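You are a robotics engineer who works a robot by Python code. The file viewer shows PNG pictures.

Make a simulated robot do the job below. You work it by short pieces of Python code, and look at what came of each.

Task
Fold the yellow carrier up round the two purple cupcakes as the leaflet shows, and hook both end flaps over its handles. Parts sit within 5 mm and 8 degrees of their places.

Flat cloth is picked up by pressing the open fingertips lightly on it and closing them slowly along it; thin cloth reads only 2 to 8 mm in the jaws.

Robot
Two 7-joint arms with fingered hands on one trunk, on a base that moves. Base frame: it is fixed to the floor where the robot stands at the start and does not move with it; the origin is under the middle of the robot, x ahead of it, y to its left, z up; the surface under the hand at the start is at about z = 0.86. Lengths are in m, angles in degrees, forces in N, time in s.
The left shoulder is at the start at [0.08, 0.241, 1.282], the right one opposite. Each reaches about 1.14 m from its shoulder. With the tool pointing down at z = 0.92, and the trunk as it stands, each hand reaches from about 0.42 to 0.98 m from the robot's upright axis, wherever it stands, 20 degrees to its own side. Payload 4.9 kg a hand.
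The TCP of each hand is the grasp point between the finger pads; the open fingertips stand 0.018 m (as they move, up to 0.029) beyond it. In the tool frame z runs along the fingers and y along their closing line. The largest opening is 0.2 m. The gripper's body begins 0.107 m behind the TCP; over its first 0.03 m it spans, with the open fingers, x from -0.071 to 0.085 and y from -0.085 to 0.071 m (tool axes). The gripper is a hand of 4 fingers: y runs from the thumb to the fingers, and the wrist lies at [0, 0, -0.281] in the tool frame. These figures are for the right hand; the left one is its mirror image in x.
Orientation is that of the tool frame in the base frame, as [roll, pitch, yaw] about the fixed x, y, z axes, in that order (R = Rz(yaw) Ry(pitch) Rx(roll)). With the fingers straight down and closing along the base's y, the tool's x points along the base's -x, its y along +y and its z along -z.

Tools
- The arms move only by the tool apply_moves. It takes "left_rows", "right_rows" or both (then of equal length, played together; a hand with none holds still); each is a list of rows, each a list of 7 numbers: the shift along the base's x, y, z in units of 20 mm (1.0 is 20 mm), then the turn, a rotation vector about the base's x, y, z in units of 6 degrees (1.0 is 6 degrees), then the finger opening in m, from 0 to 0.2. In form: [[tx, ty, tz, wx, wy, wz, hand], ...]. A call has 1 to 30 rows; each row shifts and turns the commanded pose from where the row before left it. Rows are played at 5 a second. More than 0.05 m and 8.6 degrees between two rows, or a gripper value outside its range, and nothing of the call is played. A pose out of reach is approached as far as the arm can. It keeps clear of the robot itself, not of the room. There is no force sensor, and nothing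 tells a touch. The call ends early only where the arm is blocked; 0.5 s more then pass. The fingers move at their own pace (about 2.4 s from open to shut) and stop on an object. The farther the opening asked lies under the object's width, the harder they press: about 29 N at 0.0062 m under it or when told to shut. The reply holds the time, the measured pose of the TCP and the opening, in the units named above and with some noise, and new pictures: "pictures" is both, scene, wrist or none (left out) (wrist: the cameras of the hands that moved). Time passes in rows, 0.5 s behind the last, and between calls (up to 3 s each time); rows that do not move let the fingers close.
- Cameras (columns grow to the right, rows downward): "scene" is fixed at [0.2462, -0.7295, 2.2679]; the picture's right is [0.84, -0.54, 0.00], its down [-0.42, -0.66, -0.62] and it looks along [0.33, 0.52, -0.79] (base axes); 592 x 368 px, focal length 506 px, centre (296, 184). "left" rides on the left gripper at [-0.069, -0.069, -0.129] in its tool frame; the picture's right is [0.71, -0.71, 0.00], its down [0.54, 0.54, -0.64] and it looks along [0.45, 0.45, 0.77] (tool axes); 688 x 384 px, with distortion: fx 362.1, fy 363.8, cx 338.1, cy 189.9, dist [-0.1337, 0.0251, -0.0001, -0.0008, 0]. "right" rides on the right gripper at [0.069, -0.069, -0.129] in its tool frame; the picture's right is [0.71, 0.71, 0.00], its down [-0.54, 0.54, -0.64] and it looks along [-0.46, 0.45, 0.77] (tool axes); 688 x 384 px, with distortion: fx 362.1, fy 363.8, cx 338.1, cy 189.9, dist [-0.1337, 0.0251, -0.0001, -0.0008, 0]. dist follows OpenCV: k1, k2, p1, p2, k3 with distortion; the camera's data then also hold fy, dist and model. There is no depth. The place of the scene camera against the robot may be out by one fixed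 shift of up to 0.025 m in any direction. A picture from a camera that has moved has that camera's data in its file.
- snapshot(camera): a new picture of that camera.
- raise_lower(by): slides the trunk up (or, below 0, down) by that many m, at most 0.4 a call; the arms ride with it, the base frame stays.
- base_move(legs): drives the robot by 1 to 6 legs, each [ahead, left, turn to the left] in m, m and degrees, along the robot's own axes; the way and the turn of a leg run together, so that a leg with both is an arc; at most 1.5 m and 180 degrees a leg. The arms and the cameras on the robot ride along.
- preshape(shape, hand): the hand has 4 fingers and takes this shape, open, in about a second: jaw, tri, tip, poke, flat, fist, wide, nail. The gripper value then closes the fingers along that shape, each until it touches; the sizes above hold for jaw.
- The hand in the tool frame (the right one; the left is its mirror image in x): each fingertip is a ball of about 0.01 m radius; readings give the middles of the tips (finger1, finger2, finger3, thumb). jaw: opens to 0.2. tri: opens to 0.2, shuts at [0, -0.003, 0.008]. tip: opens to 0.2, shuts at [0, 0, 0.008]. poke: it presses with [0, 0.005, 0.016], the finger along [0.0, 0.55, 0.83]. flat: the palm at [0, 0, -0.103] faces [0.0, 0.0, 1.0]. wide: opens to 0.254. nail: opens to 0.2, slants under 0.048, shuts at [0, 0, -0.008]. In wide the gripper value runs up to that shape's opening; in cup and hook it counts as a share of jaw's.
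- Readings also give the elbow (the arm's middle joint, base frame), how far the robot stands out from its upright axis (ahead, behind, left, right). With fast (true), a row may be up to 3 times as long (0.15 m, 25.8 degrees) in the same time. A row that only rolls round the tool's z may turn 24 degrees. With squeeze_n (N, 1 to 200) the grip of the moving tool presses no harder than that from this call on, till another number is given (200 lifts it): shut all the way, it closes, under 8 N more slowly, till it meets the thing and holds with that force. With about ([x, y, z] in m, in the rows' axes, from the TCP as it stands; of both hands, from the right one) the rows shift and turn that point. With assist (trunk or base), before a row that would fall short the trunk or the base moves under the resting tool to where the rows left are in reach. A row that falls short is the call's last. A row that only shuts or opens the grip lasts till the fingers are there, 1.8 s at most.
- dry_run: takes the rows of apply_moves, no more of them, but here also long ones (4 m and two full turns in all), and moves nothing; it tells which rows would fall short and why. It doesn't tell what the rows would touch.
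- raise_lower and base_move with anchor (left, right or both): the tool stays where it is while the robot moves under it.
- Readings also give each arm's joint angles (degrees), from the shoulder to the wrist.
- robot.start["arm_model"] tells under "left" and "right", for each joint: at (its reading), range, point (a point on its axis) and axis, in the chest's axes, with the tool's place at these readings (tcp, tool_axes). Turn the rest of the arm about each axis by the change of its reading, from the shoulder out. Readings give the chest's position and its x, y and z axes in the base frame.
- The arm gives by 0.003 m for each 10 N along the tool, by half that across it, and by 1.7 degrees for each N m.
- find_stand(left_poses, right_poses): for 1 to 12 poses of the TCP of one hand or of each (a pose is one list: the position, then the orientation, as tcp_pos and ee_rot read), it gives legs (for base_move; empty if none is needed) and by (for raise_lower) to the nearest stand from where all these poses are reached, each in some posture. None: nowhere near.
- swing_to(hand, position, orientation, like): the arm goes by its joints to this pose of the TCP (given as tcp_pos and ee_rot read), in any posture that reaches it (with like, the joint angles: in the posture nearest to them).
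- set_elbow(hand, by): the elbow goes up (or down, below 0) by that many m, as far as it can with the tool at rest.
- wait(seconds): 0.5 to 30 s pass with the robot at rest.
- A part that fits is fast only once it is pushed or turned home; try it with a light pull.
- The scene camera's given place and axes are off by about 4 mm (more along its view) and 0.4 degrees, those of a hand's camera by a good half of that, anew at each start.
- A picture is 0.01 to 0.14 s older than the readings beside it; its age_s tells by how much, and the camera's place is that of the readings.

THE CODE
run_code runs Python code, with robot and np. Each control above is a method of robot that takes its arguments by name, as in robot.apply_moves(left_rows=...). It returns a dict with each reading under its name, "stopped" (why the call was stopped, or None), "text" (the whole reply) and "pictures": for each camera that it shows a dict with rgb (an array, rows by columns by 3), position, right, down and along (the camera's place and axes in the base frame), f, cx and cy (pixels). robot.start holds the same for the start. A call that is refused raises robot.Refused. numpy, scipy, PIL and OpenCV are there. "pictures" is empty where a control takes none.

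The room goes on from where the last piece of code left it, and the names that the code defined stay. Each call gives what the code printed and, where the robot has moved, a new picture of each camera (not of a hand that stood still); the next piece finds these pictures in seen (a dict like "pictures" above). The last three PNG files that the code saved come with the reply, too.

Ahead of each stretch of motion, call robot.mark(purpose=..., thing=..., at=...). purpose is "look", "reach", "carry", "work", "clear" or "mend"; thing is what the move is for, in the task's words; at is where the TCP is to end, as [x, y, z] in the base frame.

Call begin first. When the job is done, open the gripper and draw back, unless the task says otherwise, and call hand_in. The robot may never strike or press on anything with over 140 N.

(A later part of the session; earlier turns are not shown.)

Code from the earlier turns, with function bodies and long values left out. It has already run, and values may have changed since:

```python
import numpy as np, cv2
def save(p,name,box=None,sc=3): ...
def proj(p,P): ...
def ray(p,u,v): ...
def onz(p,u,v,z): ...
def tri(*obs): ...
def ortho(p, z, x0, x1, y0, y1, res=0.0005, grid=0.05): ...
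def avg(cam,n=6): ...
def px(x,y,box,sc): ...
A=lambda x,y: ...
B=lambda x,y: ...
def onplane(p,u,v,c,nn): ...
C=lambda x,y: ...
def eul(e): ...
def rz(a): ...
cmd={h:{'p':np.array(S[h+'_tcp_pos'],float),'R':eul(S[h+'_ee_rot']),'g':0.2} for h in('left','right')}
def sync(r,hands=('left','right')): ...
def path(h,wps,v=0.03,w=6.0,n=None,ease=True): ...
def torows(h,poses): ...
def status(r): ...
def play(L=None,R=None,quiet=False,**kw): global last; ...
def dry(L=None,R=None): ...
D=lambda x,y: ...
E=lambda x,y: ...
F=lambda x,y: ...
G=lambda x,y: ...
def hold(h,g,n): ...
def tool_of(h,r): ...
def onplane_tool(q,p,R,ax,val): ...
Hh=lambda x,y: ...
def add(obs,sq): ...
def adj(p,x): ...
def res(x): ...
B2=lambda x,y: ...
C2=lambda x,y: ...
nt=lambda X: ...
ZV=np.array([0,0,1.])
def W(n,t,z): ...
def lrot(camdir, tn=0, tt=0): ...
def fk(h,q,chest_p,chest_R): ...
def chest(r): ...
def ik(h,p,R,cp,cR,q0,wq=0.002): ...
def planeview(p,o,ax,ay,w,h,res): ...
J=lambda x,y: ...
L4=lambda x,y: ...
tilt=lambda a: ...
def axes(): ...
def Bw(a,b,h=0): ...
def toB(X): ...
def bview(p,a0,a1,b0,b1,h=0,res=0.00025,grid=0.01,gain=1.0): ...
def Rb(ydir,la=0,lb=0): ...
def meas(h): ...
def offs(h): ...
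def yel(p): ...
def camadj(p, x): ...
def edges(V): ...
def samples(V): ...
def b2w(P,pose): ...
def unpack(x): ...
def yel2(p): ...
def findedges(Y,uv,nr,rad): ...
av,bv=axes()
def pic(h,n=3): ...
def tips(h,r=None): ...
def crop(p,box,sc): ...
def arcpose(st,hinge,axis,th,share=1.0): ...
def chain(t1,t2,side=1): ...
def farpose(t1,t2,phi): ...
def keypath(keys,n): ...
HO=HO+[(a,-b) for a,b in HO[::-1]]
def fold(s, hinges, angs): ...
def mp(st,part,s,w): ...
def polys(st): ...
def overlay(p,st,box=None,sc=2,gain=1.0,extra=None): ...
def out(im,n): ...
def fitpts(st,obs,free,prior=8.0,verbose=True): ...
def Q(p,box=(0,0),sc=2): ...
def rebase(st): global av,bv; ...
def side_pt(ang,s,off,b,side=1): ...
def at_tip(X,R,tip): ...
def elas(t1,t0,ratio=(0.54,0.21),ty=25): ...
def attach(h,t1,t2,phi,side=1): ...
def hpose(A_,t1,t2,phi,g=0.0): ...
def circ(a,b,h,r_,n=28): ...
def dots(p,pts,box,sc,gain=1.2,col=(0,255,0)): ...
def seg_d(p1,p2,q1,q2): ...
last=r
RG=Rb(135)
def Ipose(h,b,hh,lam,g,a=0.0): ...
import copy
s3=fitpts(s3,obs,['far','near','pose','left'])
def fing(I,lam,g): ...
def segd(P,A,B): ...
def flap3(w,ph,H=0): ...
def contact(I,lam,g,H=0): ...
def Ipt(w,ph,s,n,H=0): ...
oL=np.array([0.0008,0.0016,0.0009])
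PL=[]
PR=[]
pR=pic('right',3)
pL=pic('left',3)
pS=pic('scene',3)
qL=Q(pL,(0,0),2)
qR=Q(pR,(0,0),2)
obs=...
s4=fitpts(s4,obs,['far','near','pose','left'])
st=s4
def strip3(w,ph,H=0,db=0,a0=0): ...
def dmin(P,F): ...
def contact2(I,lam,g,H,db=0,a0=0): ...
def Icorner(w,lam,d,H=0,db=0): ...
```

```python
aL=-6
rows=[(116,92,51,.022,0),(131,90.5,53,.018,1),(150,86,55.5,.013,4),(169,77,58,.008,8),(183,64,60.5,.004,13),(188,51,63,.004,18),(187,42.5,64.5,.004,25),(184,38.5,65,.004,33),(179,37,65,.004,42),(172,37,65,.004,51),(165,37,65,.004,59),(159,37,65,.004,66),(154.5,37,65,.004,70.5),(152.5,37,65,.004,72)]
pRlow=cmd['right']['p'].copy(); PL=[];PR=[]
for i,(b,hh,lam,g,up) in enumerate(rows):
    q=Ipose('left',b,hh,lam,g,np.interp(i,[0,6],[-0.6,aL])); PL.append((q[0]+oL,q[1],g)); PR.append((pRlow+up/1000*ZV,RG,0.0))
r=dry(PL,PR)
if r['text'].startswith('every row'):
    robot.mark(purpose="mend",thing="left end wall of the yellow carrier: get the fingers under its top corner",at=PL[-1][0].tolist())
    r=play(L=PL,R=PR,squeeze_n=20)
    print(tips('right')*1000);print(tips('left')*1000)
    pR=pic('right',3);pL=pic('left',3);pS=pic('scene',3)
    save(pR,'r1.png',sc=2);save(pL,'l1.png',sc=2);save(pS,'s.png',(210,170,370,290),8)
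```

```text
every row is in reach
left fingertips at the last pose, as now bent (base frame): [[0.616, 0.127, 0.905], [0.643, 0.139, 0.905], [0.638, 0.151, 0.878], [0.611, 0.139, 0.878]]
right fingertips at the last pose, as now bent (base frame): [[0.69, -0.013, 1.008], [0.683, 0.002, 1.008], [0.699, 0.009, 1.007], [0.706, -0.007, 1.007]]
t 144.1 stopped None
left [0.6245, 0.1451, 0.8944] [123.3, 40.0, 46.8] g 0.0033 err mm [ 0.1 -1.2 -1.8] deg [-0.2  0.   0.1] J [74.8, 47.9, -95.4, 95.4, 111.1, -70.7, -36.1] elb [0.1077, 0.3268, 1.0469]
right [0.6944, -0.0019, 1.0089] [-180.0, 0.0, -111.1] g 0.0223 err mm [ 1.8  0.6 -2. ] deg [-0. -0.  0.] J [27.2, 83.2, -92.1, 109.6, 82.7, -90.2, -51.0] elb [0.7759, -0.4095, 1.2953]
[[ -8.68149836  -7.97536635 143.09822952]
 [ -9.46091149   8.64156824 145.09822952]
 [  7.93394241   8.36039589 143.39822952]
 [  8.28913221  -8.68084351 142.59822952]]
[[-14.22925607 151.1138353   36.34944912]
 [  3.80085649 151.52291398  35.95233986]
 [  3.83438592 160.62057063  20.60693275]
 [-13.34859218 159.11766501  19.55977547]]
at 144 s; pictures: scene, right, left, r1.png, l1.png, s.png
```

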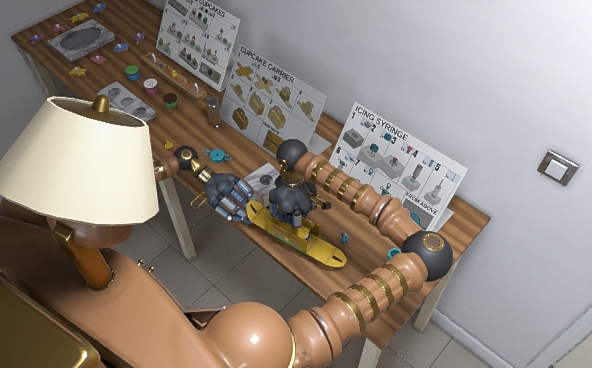

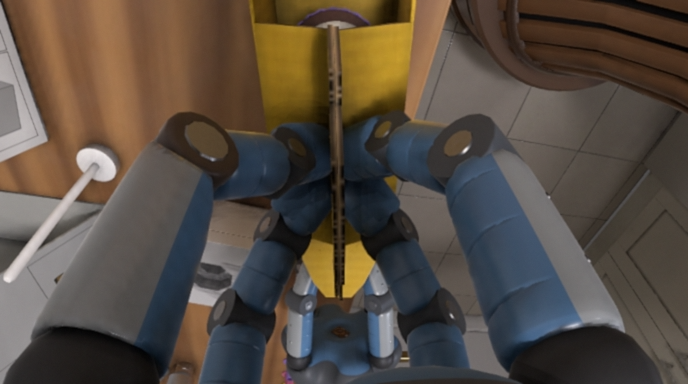

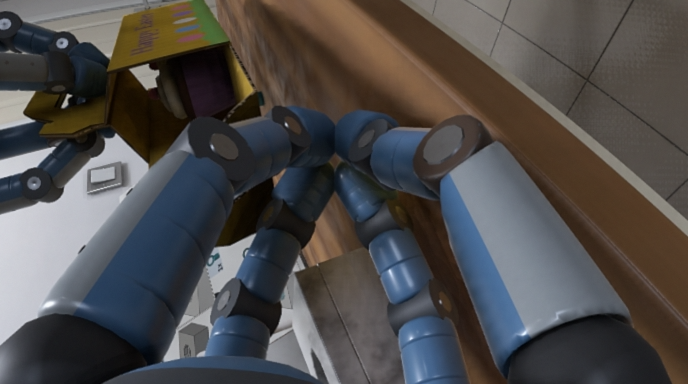

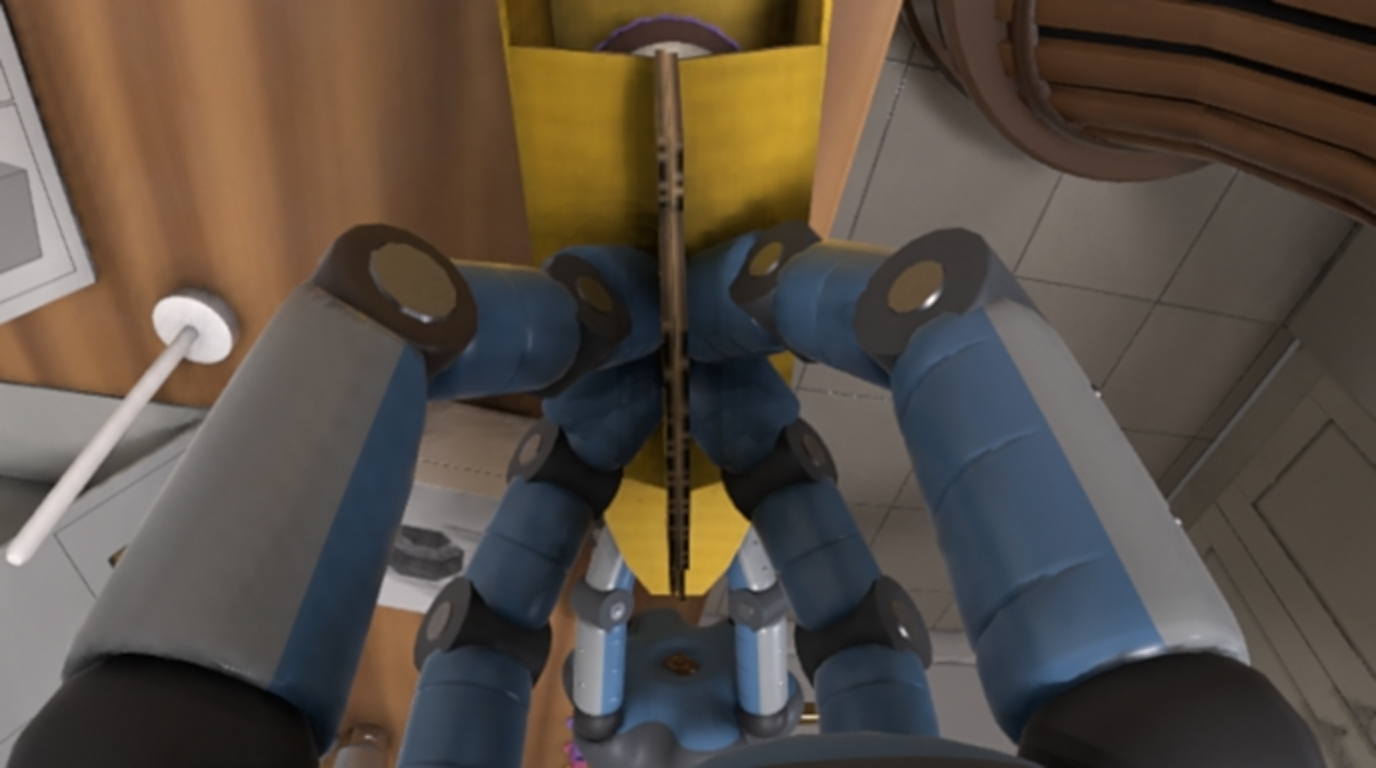

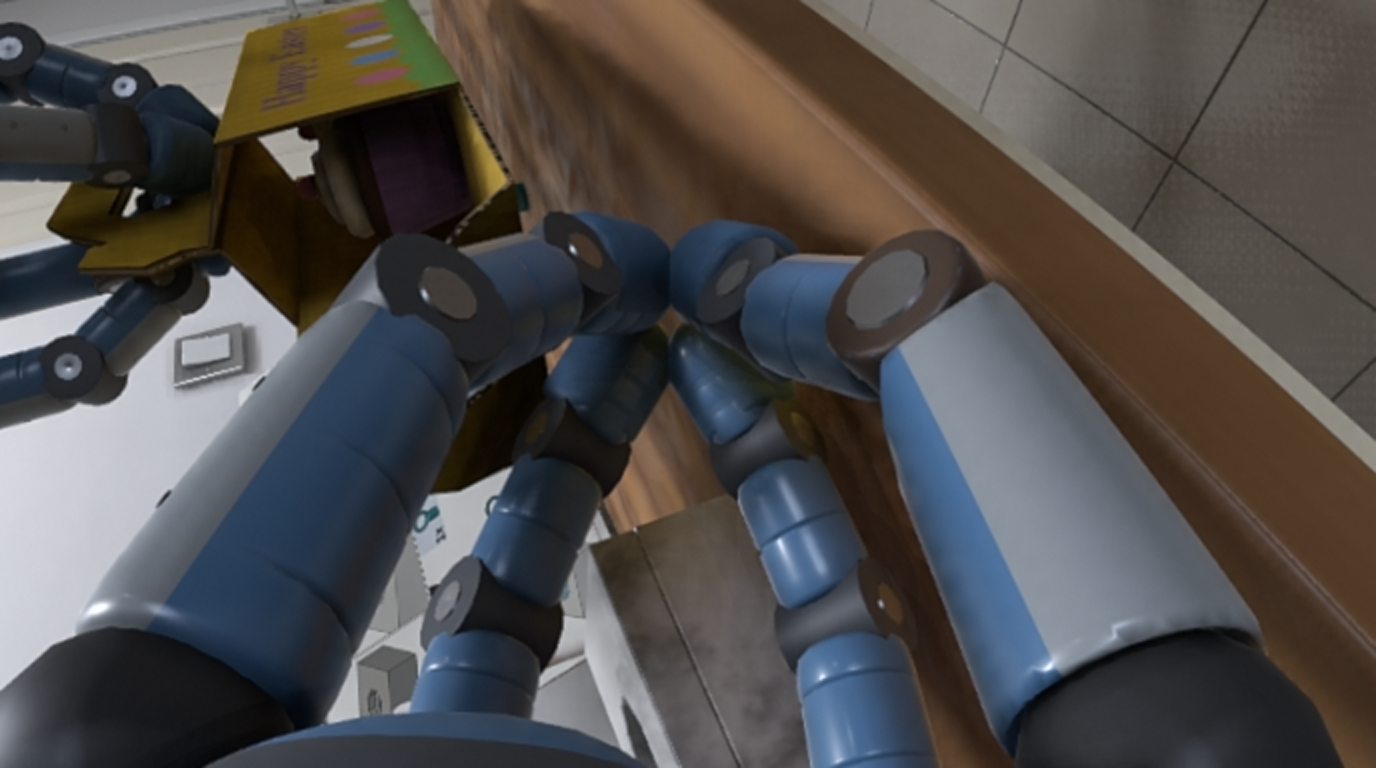

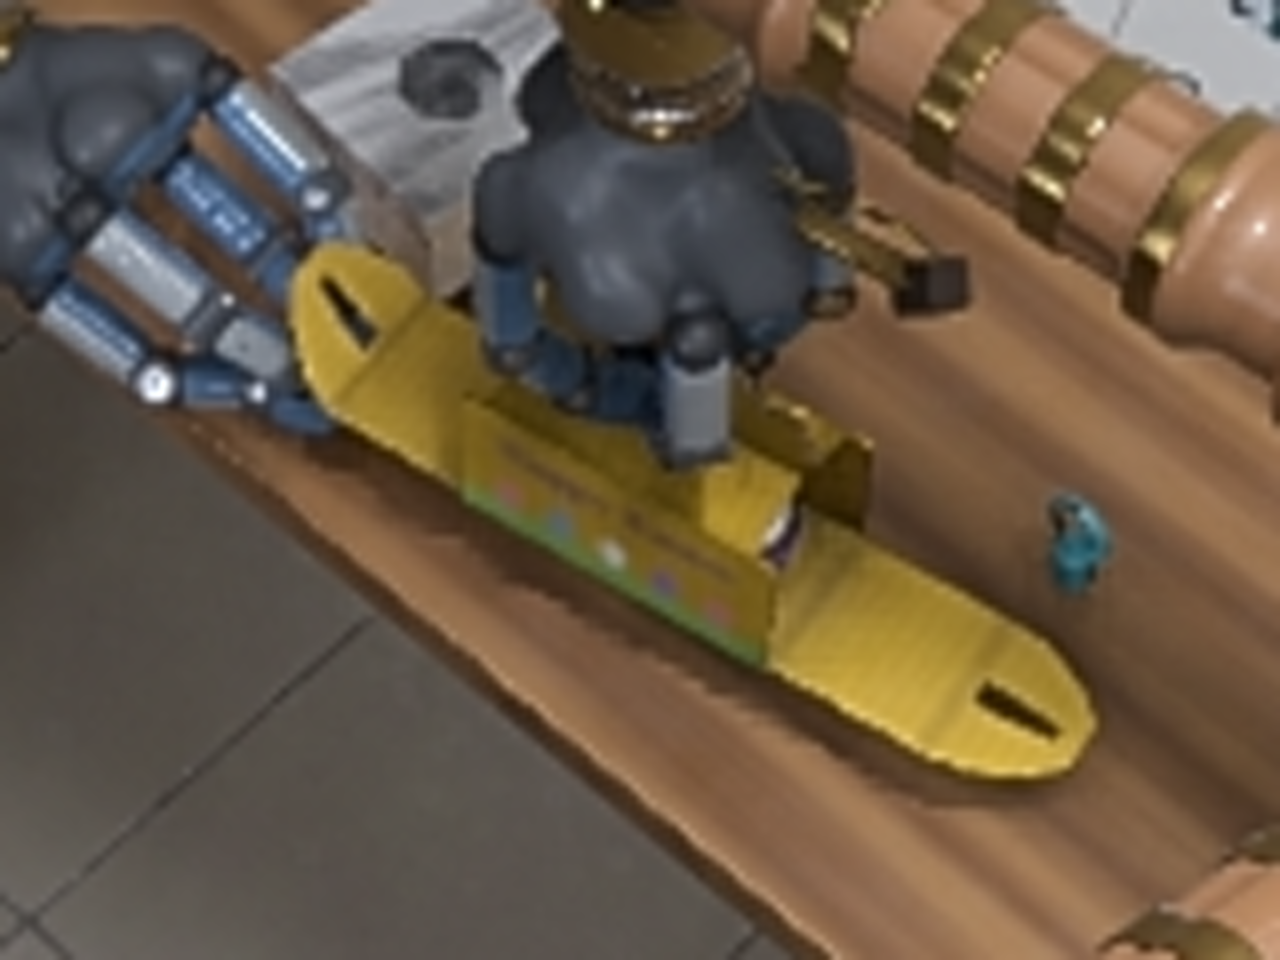

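```python
qL=Q(pL,(0,0),2);qR=Q(pR,(0,0),2);qS=Q(pS,(210,170),8)
s5=copy.deepcopy(s3); s5['pose']=[0,1,0,52]; s5['left']=[0,53]
obs=[(qL(216,145),'near',102,70),(qL(247,31),'near',102,-70),(qL(458,85),'near',35.5,70),(qL(298,335),'far',102,70),(qL(213,249),'near',137,60),(qL(79,267),'near',174.5,57.8),(qL(89,247),'near',173.4,45.5),
(qR(510,44),'far',102,-60),(qR(826,42),'near',102,-60),(qR(662,52),'far',137,-60),(qR(673,52),'near',137,-60),(qR(662,143),'far',174.5,-57.8),(qR(677,144),'near',174.5,-57.8),(qR(663,207),'far',173.4,-45.5),(qR(678,208),'near',173.4,-45.5),
(qL(511,183),'left',137,-34.2),(qL(467,486),'left',174.9,22),(qR(649,594),'left',186.9,11),(qR(702,594),'left',186.9,-11),(qS(325,412),'left',137,-34.2),(qS(303,257),'left',186.9,-11),(qS(322,240),'left',186.9,11)]
s5=fitpts(s5,obs,['far','near','pose','left'])
for sd in('far','near'): print(sd,[ (toB(mp(s5,sd,s,0))*1000).round(1) for s in(102,137,192.7)])
print([(toB(mp(s5,'left',s,0))*1000).round(1) for s in(71,137,187)])
out(overlay(pR,s5,(200,0,480,340),4,1.3),'r1.png')
out(overlay(pL,s5,(0,0,380,280),4,1.9),'l1.png')
out(overlay(pS,s5,(230,190,360,290),10,1.2),'s.png')
print('block', (toB(onz(pL,591/2,546/2,0.9126))*1000).round(), (toB(onz(pL,728/2,496/2,0.8606))*1000).round(),(toB(onz(*qS(432,240),0.9106))*1000).round(),(toB(onz(*qS(268,72),0.9106))*1000).round())
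```

```text
{'pose': [-2.3, -0.2, -0.2, 54.6], 'far': [92.2, 66.8, -70.3], 'near': [93.4, 63.7, -70.0], 'left': [2.4, 40.7], 'right': [0, 0]} res [1.1 2.9 1.6 2.9 2.1 0.4 1.2 2.1 1.1 3.2 3.3 1.2 0.6 2.9 3.9 1.2 1.3 2.7
 2.8 1.3 3.1 0.6]
far [array([ 30.7,  -0.3, 120.2]), array([ -2. ,  -0.2, 132.7]), array([ -0.8,  -0.2, 188.4])]
near [array([-3.390e+01, -1.000e-01,  1.201e+02]), array([ -1.6,  -0.2, 133.8]), array([ -4.4,  -0.2, 189.4])]
[array([-2.1, 70.8, 53.7]), array([ -1.9, 136.8,  56.5]), array([ -1.8, 173.3,  90.7])]
block [ 84. 143.  50.] [ 91. 138.  -2.] [ 59. 159.  48.] [ 92. 269.  48.]
at 144 s; pictures: r1.png, l1.png, s.png
```

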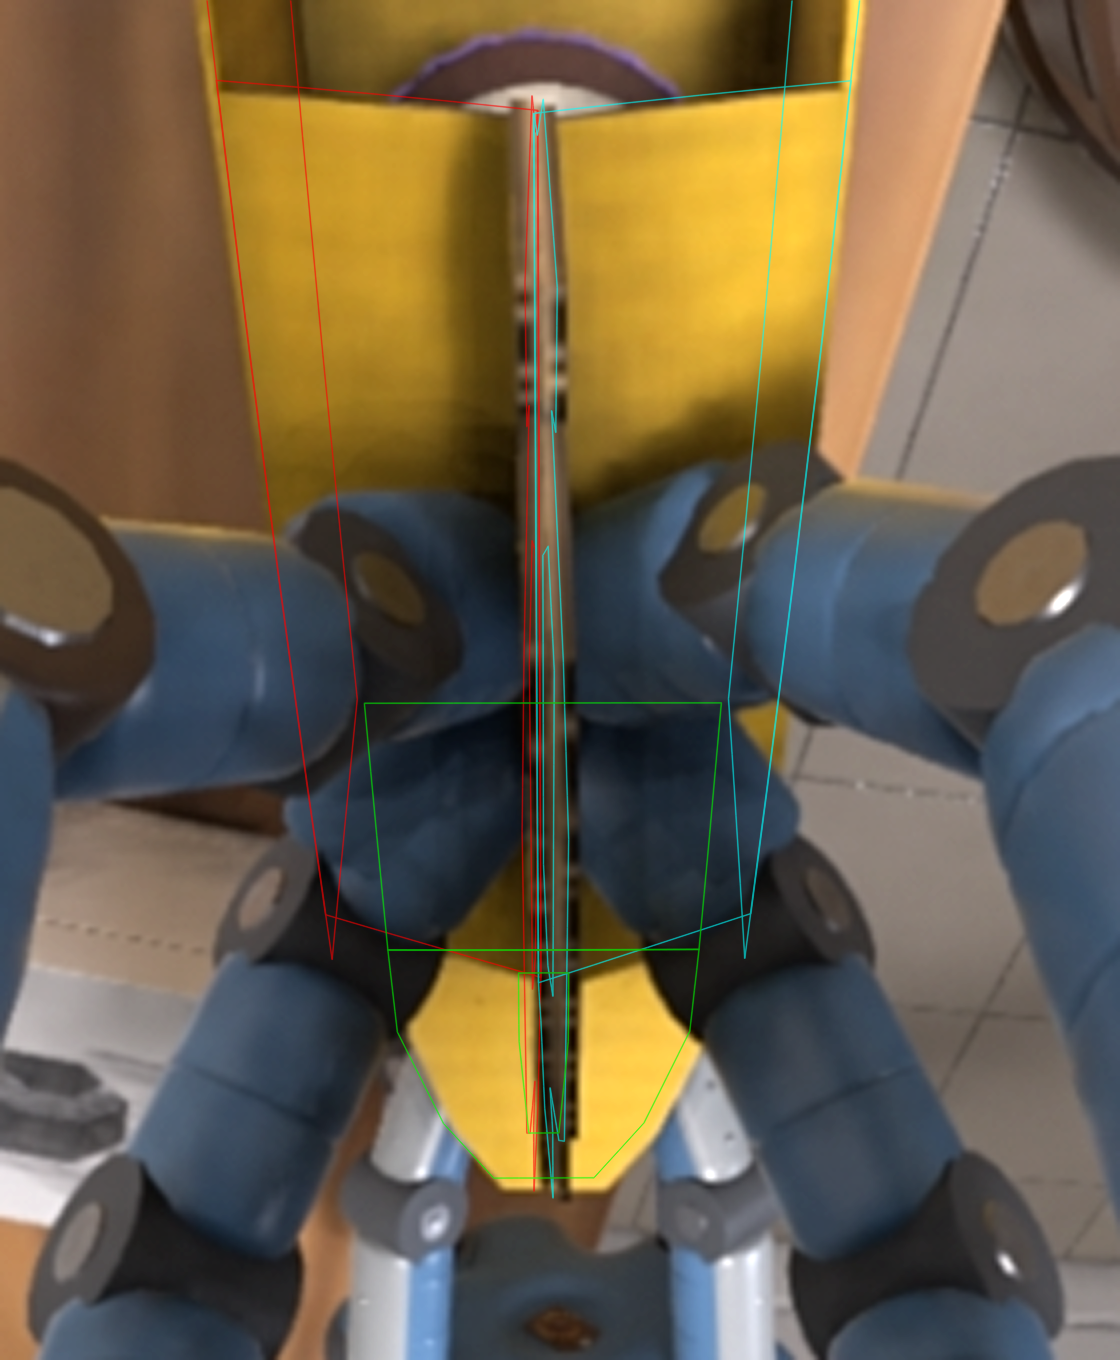

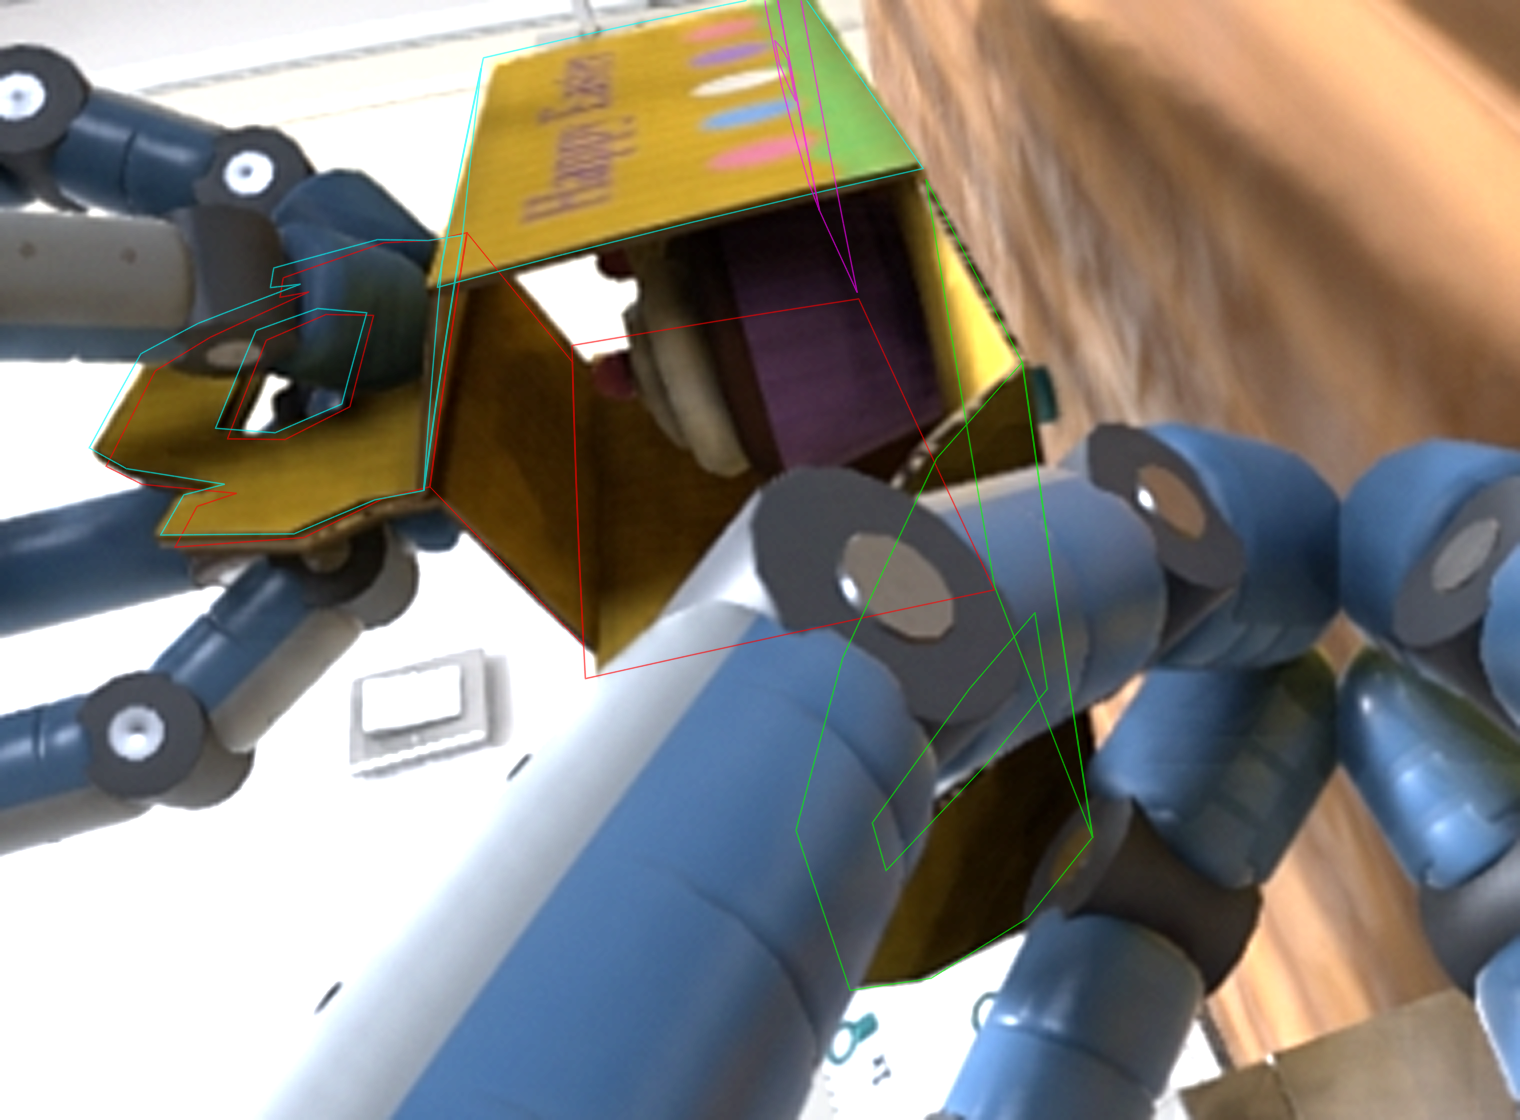

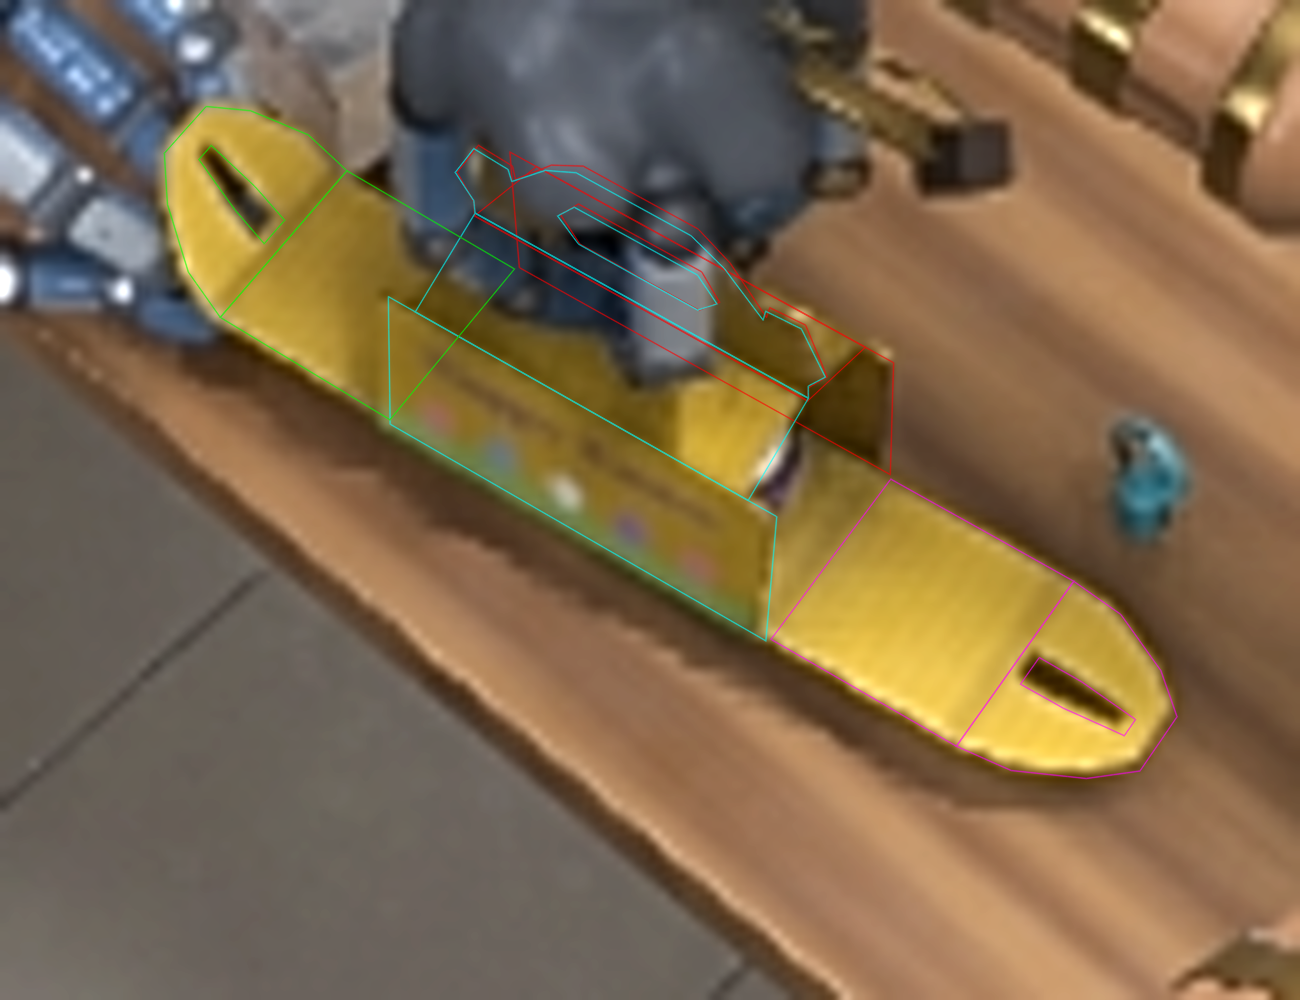

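```python
oL=oL+0.001*bv+0.0009*ZV
pRtop=cmd['right']['p'].copy(); PL=[];PR=[]
for b in(148.5,143.5):
    q=Ipose('left',b,37,65,0.004,aL); PL.append((q[0]+oL,q[1],0.004)); PR.append((pRtop,RG,0.0))
seq=[(1,0),(5,2.5),(11,8),(18,14.5),(25,21),(32,28),(39,35),(45.5,41.5),(51,47),(56,52),(61,56.5),(66,60.5),(70.5,64),(73.5,66.8),(75,68)]
for dr,w in seq:
    H=max(55.5-dr,0); lam=np.interp(w,[0,35,68],[65,65,56]); db=np.interp(H,[0,30],[1.0,-0.3])
    I=Icorner(w,lam,13,H,db); 
    if w<2: I[1]=37.2
    q=Ipose('left',I[0],I[1],lam,0.004,aL); PL.append((q[0]+oL,q[1],0.004)); PR.append((pRtop-dr/1000*ZV,RG,0.0))
    mjp=toB(q[0]+q[1].apply([0.052,0,-0.049]))*1000
    print(dr,w,I.round(1),contact2(I,lam,4,H,db,-4),mjp.round())
r=dry(PL,PR)
if r['text'].startswith('every row'):
    robot.mark(purpose="work",thing="left end wall of the yellow carrier: fold up",at=PL[-1][0].tolist())
    r=play(L=PL,R=PR,squeeze_n=20)
    print(tips('right')*1000);print(tips('left')*1000)
    pR=pic('right',3);pL=pic('left',3);pS=pic('scene',3)
    save(pR,'r1.png',sc=2);save(pL,'l1.png',sc=2);save(pS,'s.png',(210,170,370,290),8)
```

```text
1 0 [139.3  37.2] (0.0, 137.0, 0.51, 56) [ 31. 210.  20.]
5 2.5 [139.3  35.7] (2.0, 137.0, 0.5, 55) [ 31. 210.  19.]
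11 8 [138.7  36. ] (7.5, 137.0, 0.51, 49) [ 31. 209.  19.]
18 14.5 [137.2  36.4] (14.0, 137.0, 0.51, 43) [ 31. 208.  19.]
25 21 [135.   36.5] (20.5, 137.0, 0.51, 37) [ 31. 206.  20.]
32 28 [131.9  36.8] (27.5, 137.0, 0.51, 30) [ 31. 203.  20.]
39 35 [128.   36.7] (34.5, 137.0, 0.51, 23) [ 31. 199.  20.]
45.5 41.5 [124.2  36.2] (41.0, 137.0, 0.53, 18) [ 31. 195.  21.]
51 47 [120.4  35.3] (46.5, 137.0, 0.53, 14) [ 31. 192.  22.]
56 52 [116.6  34.6] (51.5, 137.0, 0.53, 11) [ 31. 189.  23.]
61 56.5 [112.8  37.7] (56.0, 137.0, 0.53, 8) [ 31. 185.  28.]
66 60.5 [109.2  40.2] (60.0, 137.0, 0.54, 5) [ 31. 181.  32.]
70.5 64 [105.9  42.2] (63.5, 137.0, 0.54, 2) [ 31. 178.  35.]
73.5 66.8 [103.1  43.6] (66.5, 137.0, 0.54, 1) [ 31. 176.  38.]
75 68 [102.   44.2] (67.5, 125.0, 0.04, 1) [ 31. 175.  39.]
every row is in reach
left fingertips at the last pose, as now bent (base frame): [[0.641, 0.085, 0.907], [0.657, 0.093, 0.907], [0.653, 0.103, 0.893], [0.636, 0.095, 0.892]]
right fingertips at the last pose, as now bent (base frame): [[0.69, -0.013, 0.933], [0.683, 0.001, 0.934], [0.699, 0.009, 0.933], [0.706, -0.007, 0.932]]
t 147.9 stopped None
left [0.6443, 0.0999, 0.9052] [133.4, 36.0, 53.0] g 0.0038 err mm [ 0.1 -1.6 -0.8] deg [-0.2 -0.1  0. ] J [69.8, 52.6, -97.8, 103.3, 102.1, -63.7, -23.1] elb [0.1343, 0.3465, 1.0745]
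right [0.6953, -0.0007, 0.9412] [-179.6, 0.1, -111.0] g 0.023 err mm [2.7 1.8 5.3] deg [-0.1 -0.4  0.1] J [26.9, 78.8, -97.4, 107.5, 76.6, -86.5, -51.8] elb [0.7714, -0.4049, 1.2612]
[[-7.33773015 -7.26861299 75.38051   ]
 [-7.43864401  9.63059546 75.217507  ]
 [ 9.11117393  9.23504472 74.82119168]
 [ 9.63685892 -7.94622057 74.98785984]]
[[-14.44762915 101.21748376  45.18425397]
 [  4.3610171  101.81175117  45.57370566]
 [  3.64679193 113.03278869  31.13112281]
 [-13.53502005 111.72172027  29.83634988]]
at 148 s; pictures: scene, right, left, r1.png, l1.png, s.png
```

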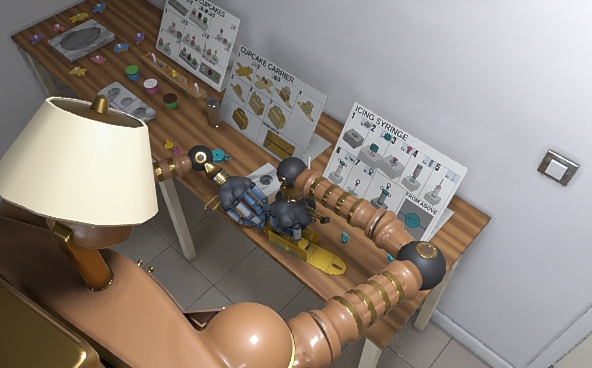

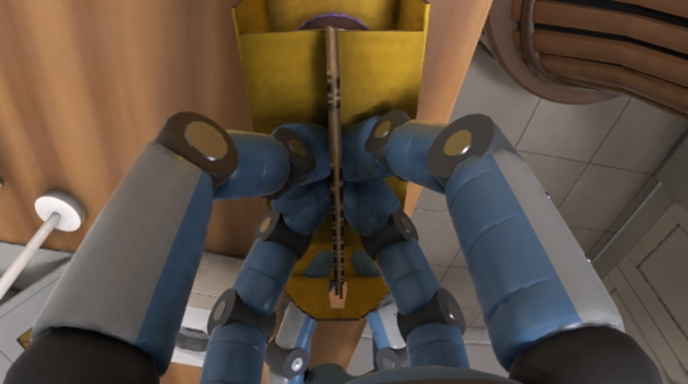

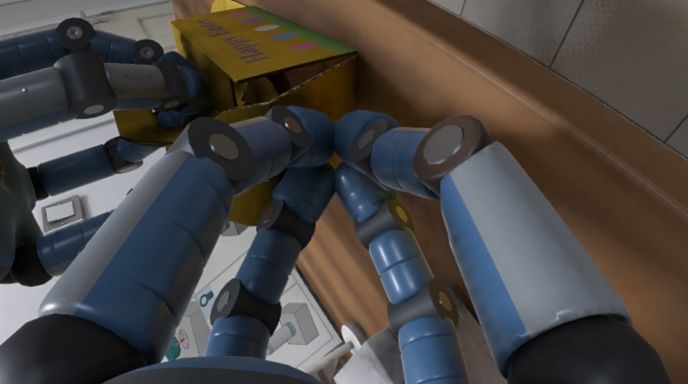

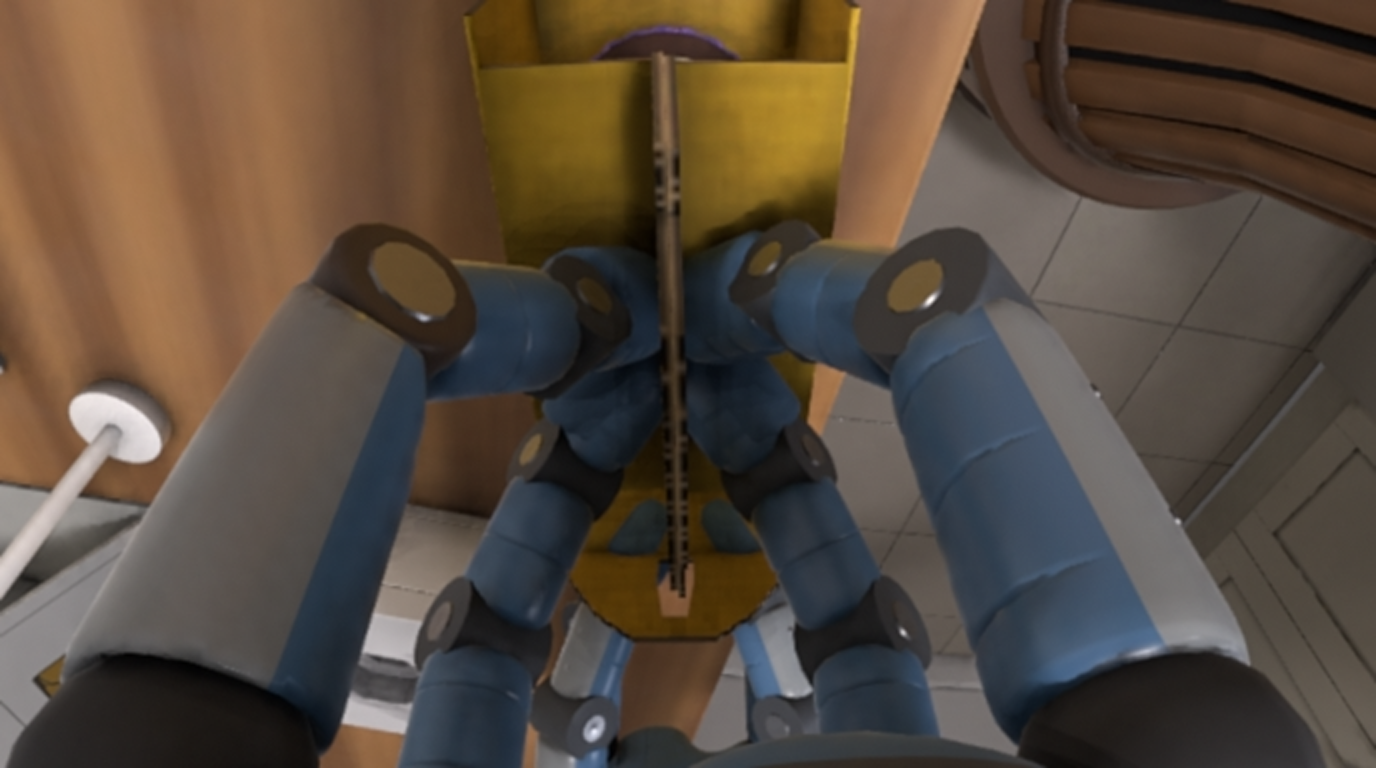

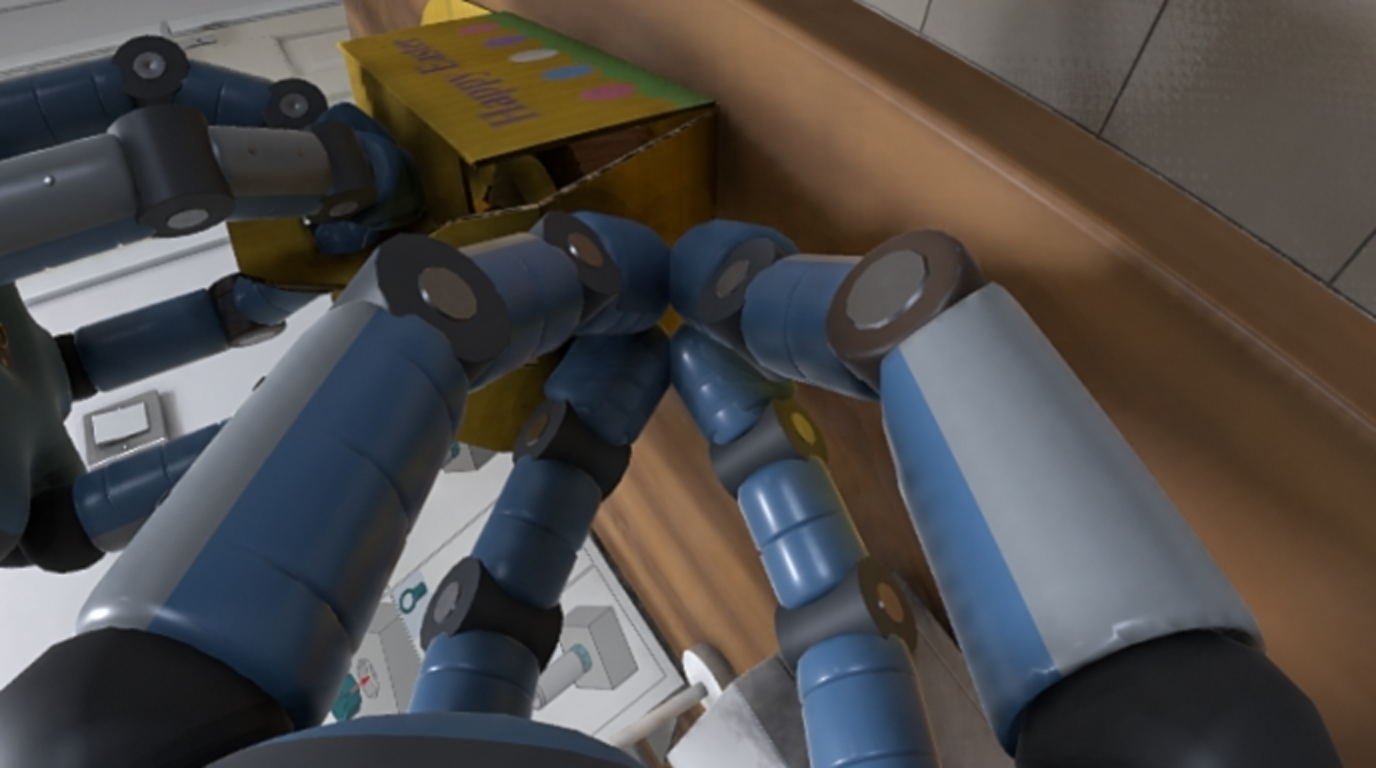

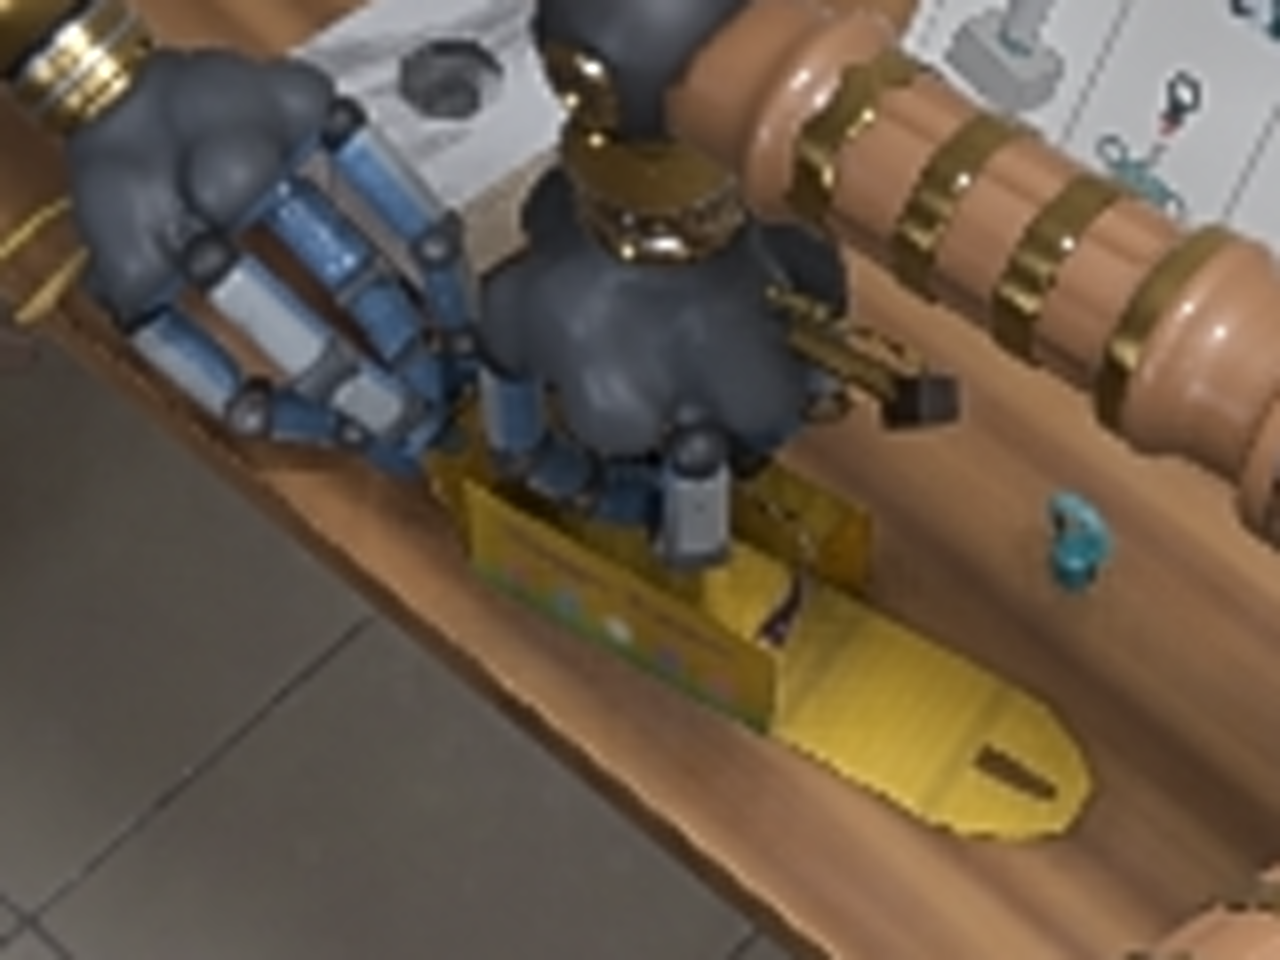

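```python
qL=Q(pL,(0,0),2);qR=Q(pR,(0,0),2);qS=Q(pS,(210,170),8)
s6=copy.deepcopy(s4); s6['left']=[70,42]
obs=[(qL(472,164),'near',102,70),(qL(339,44),'near',102,-70),(qL(716,103),'near',35.5,70),(qL(498,12),'near',35.5,-70),(qL(227,222),'near',192.7,-20.1)][:4]+[
(qR(479,68),'far',102,-60),(qR(852,63),'near',102,-60),(qR(466,14),'far',102,-70),(qR(859,8),'near',102,-70),(qR(658,58),'far',137,-60),(qR(670,58),'near',137,-60),(qR(659,146),'far',174.5,-57.8),(qR(674,147),'near',174.5,-57.8),(qR(660,210),'far',173.4,-45.5),(qR(675,211),'near',173.4,-45.5),
(qL(540,206),'left',137,-34.2),(qR(634,640),'left',186.9,11),(qR(717,640),'left',186.9,-11),(qR(675,553),'left',137,0),(qR(675,615),'left',177,0)]
s6=fitpts(s6,obs,['far','near','pose','left'])
for sd in('far','near'): print(sd,[ (toB(mp(s6,sd,s,0))*1000).round(1) for s in(102,137,192.7)])
print([(toB(mp(s6,'left',s,0))*1000).round(1) for s in(71,137,177,187)])
print([(toB(mp(s6,'near',*v))*1000).round(1) for v in HO[2:7]])
out(overlay(pR,s6,(270,220,410,340),9,1.6),'r1.png')
out(overlay(pL,s6,(100,0,400,240),5,1.9),'l1.png')
out(np.clip(crop(pR,(290,240,390,330),12)*1.6,0,255).astype(np.uint8),'r2.png')
```

```text
{'pose': [-1.6, 2.3, 0.7], 'far': [89.3, 96.1, -94.3], 'near': [90.0, 94.9, -96.6], 'left': [67.5, 49.3], 'right': [0, 0]} res [3.1 3.4 2.4 2.  1.6 0.3 0.6 0.4 0.3 0.5 2.2 2.5 0.9 0.7 0.2 0.4 0.5 0.7
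 2.2]
far [array([34.7,  2.7, 65.6]), array([-0.1,  2.3, 62.3]), array([ -1.2,   2.3, 118. ])]
near [array([-37. ,   1.9,  65.6]), array([-2.1,  2.2, 62.6]), array([ -3.7,   2.2, 118.3])]
[array([-2.4, 73.2, -0.9]), array([-2.7, 98.5, 60.1]), array([-2.5, 80.5, 95.8]), array([ -2.4,  76. , 104.7])]
[array([-3.4, 68.2, 80.3]), array([ -3.8,  60. , 100.1]), array([-3.7, 47.7, 99. ]), array([-3.5, 46.7, 93.2]), array([ -3.8,  33.6, 110.2])]
at 148 s; pictures: r1.png, l1.png, r2.png
```

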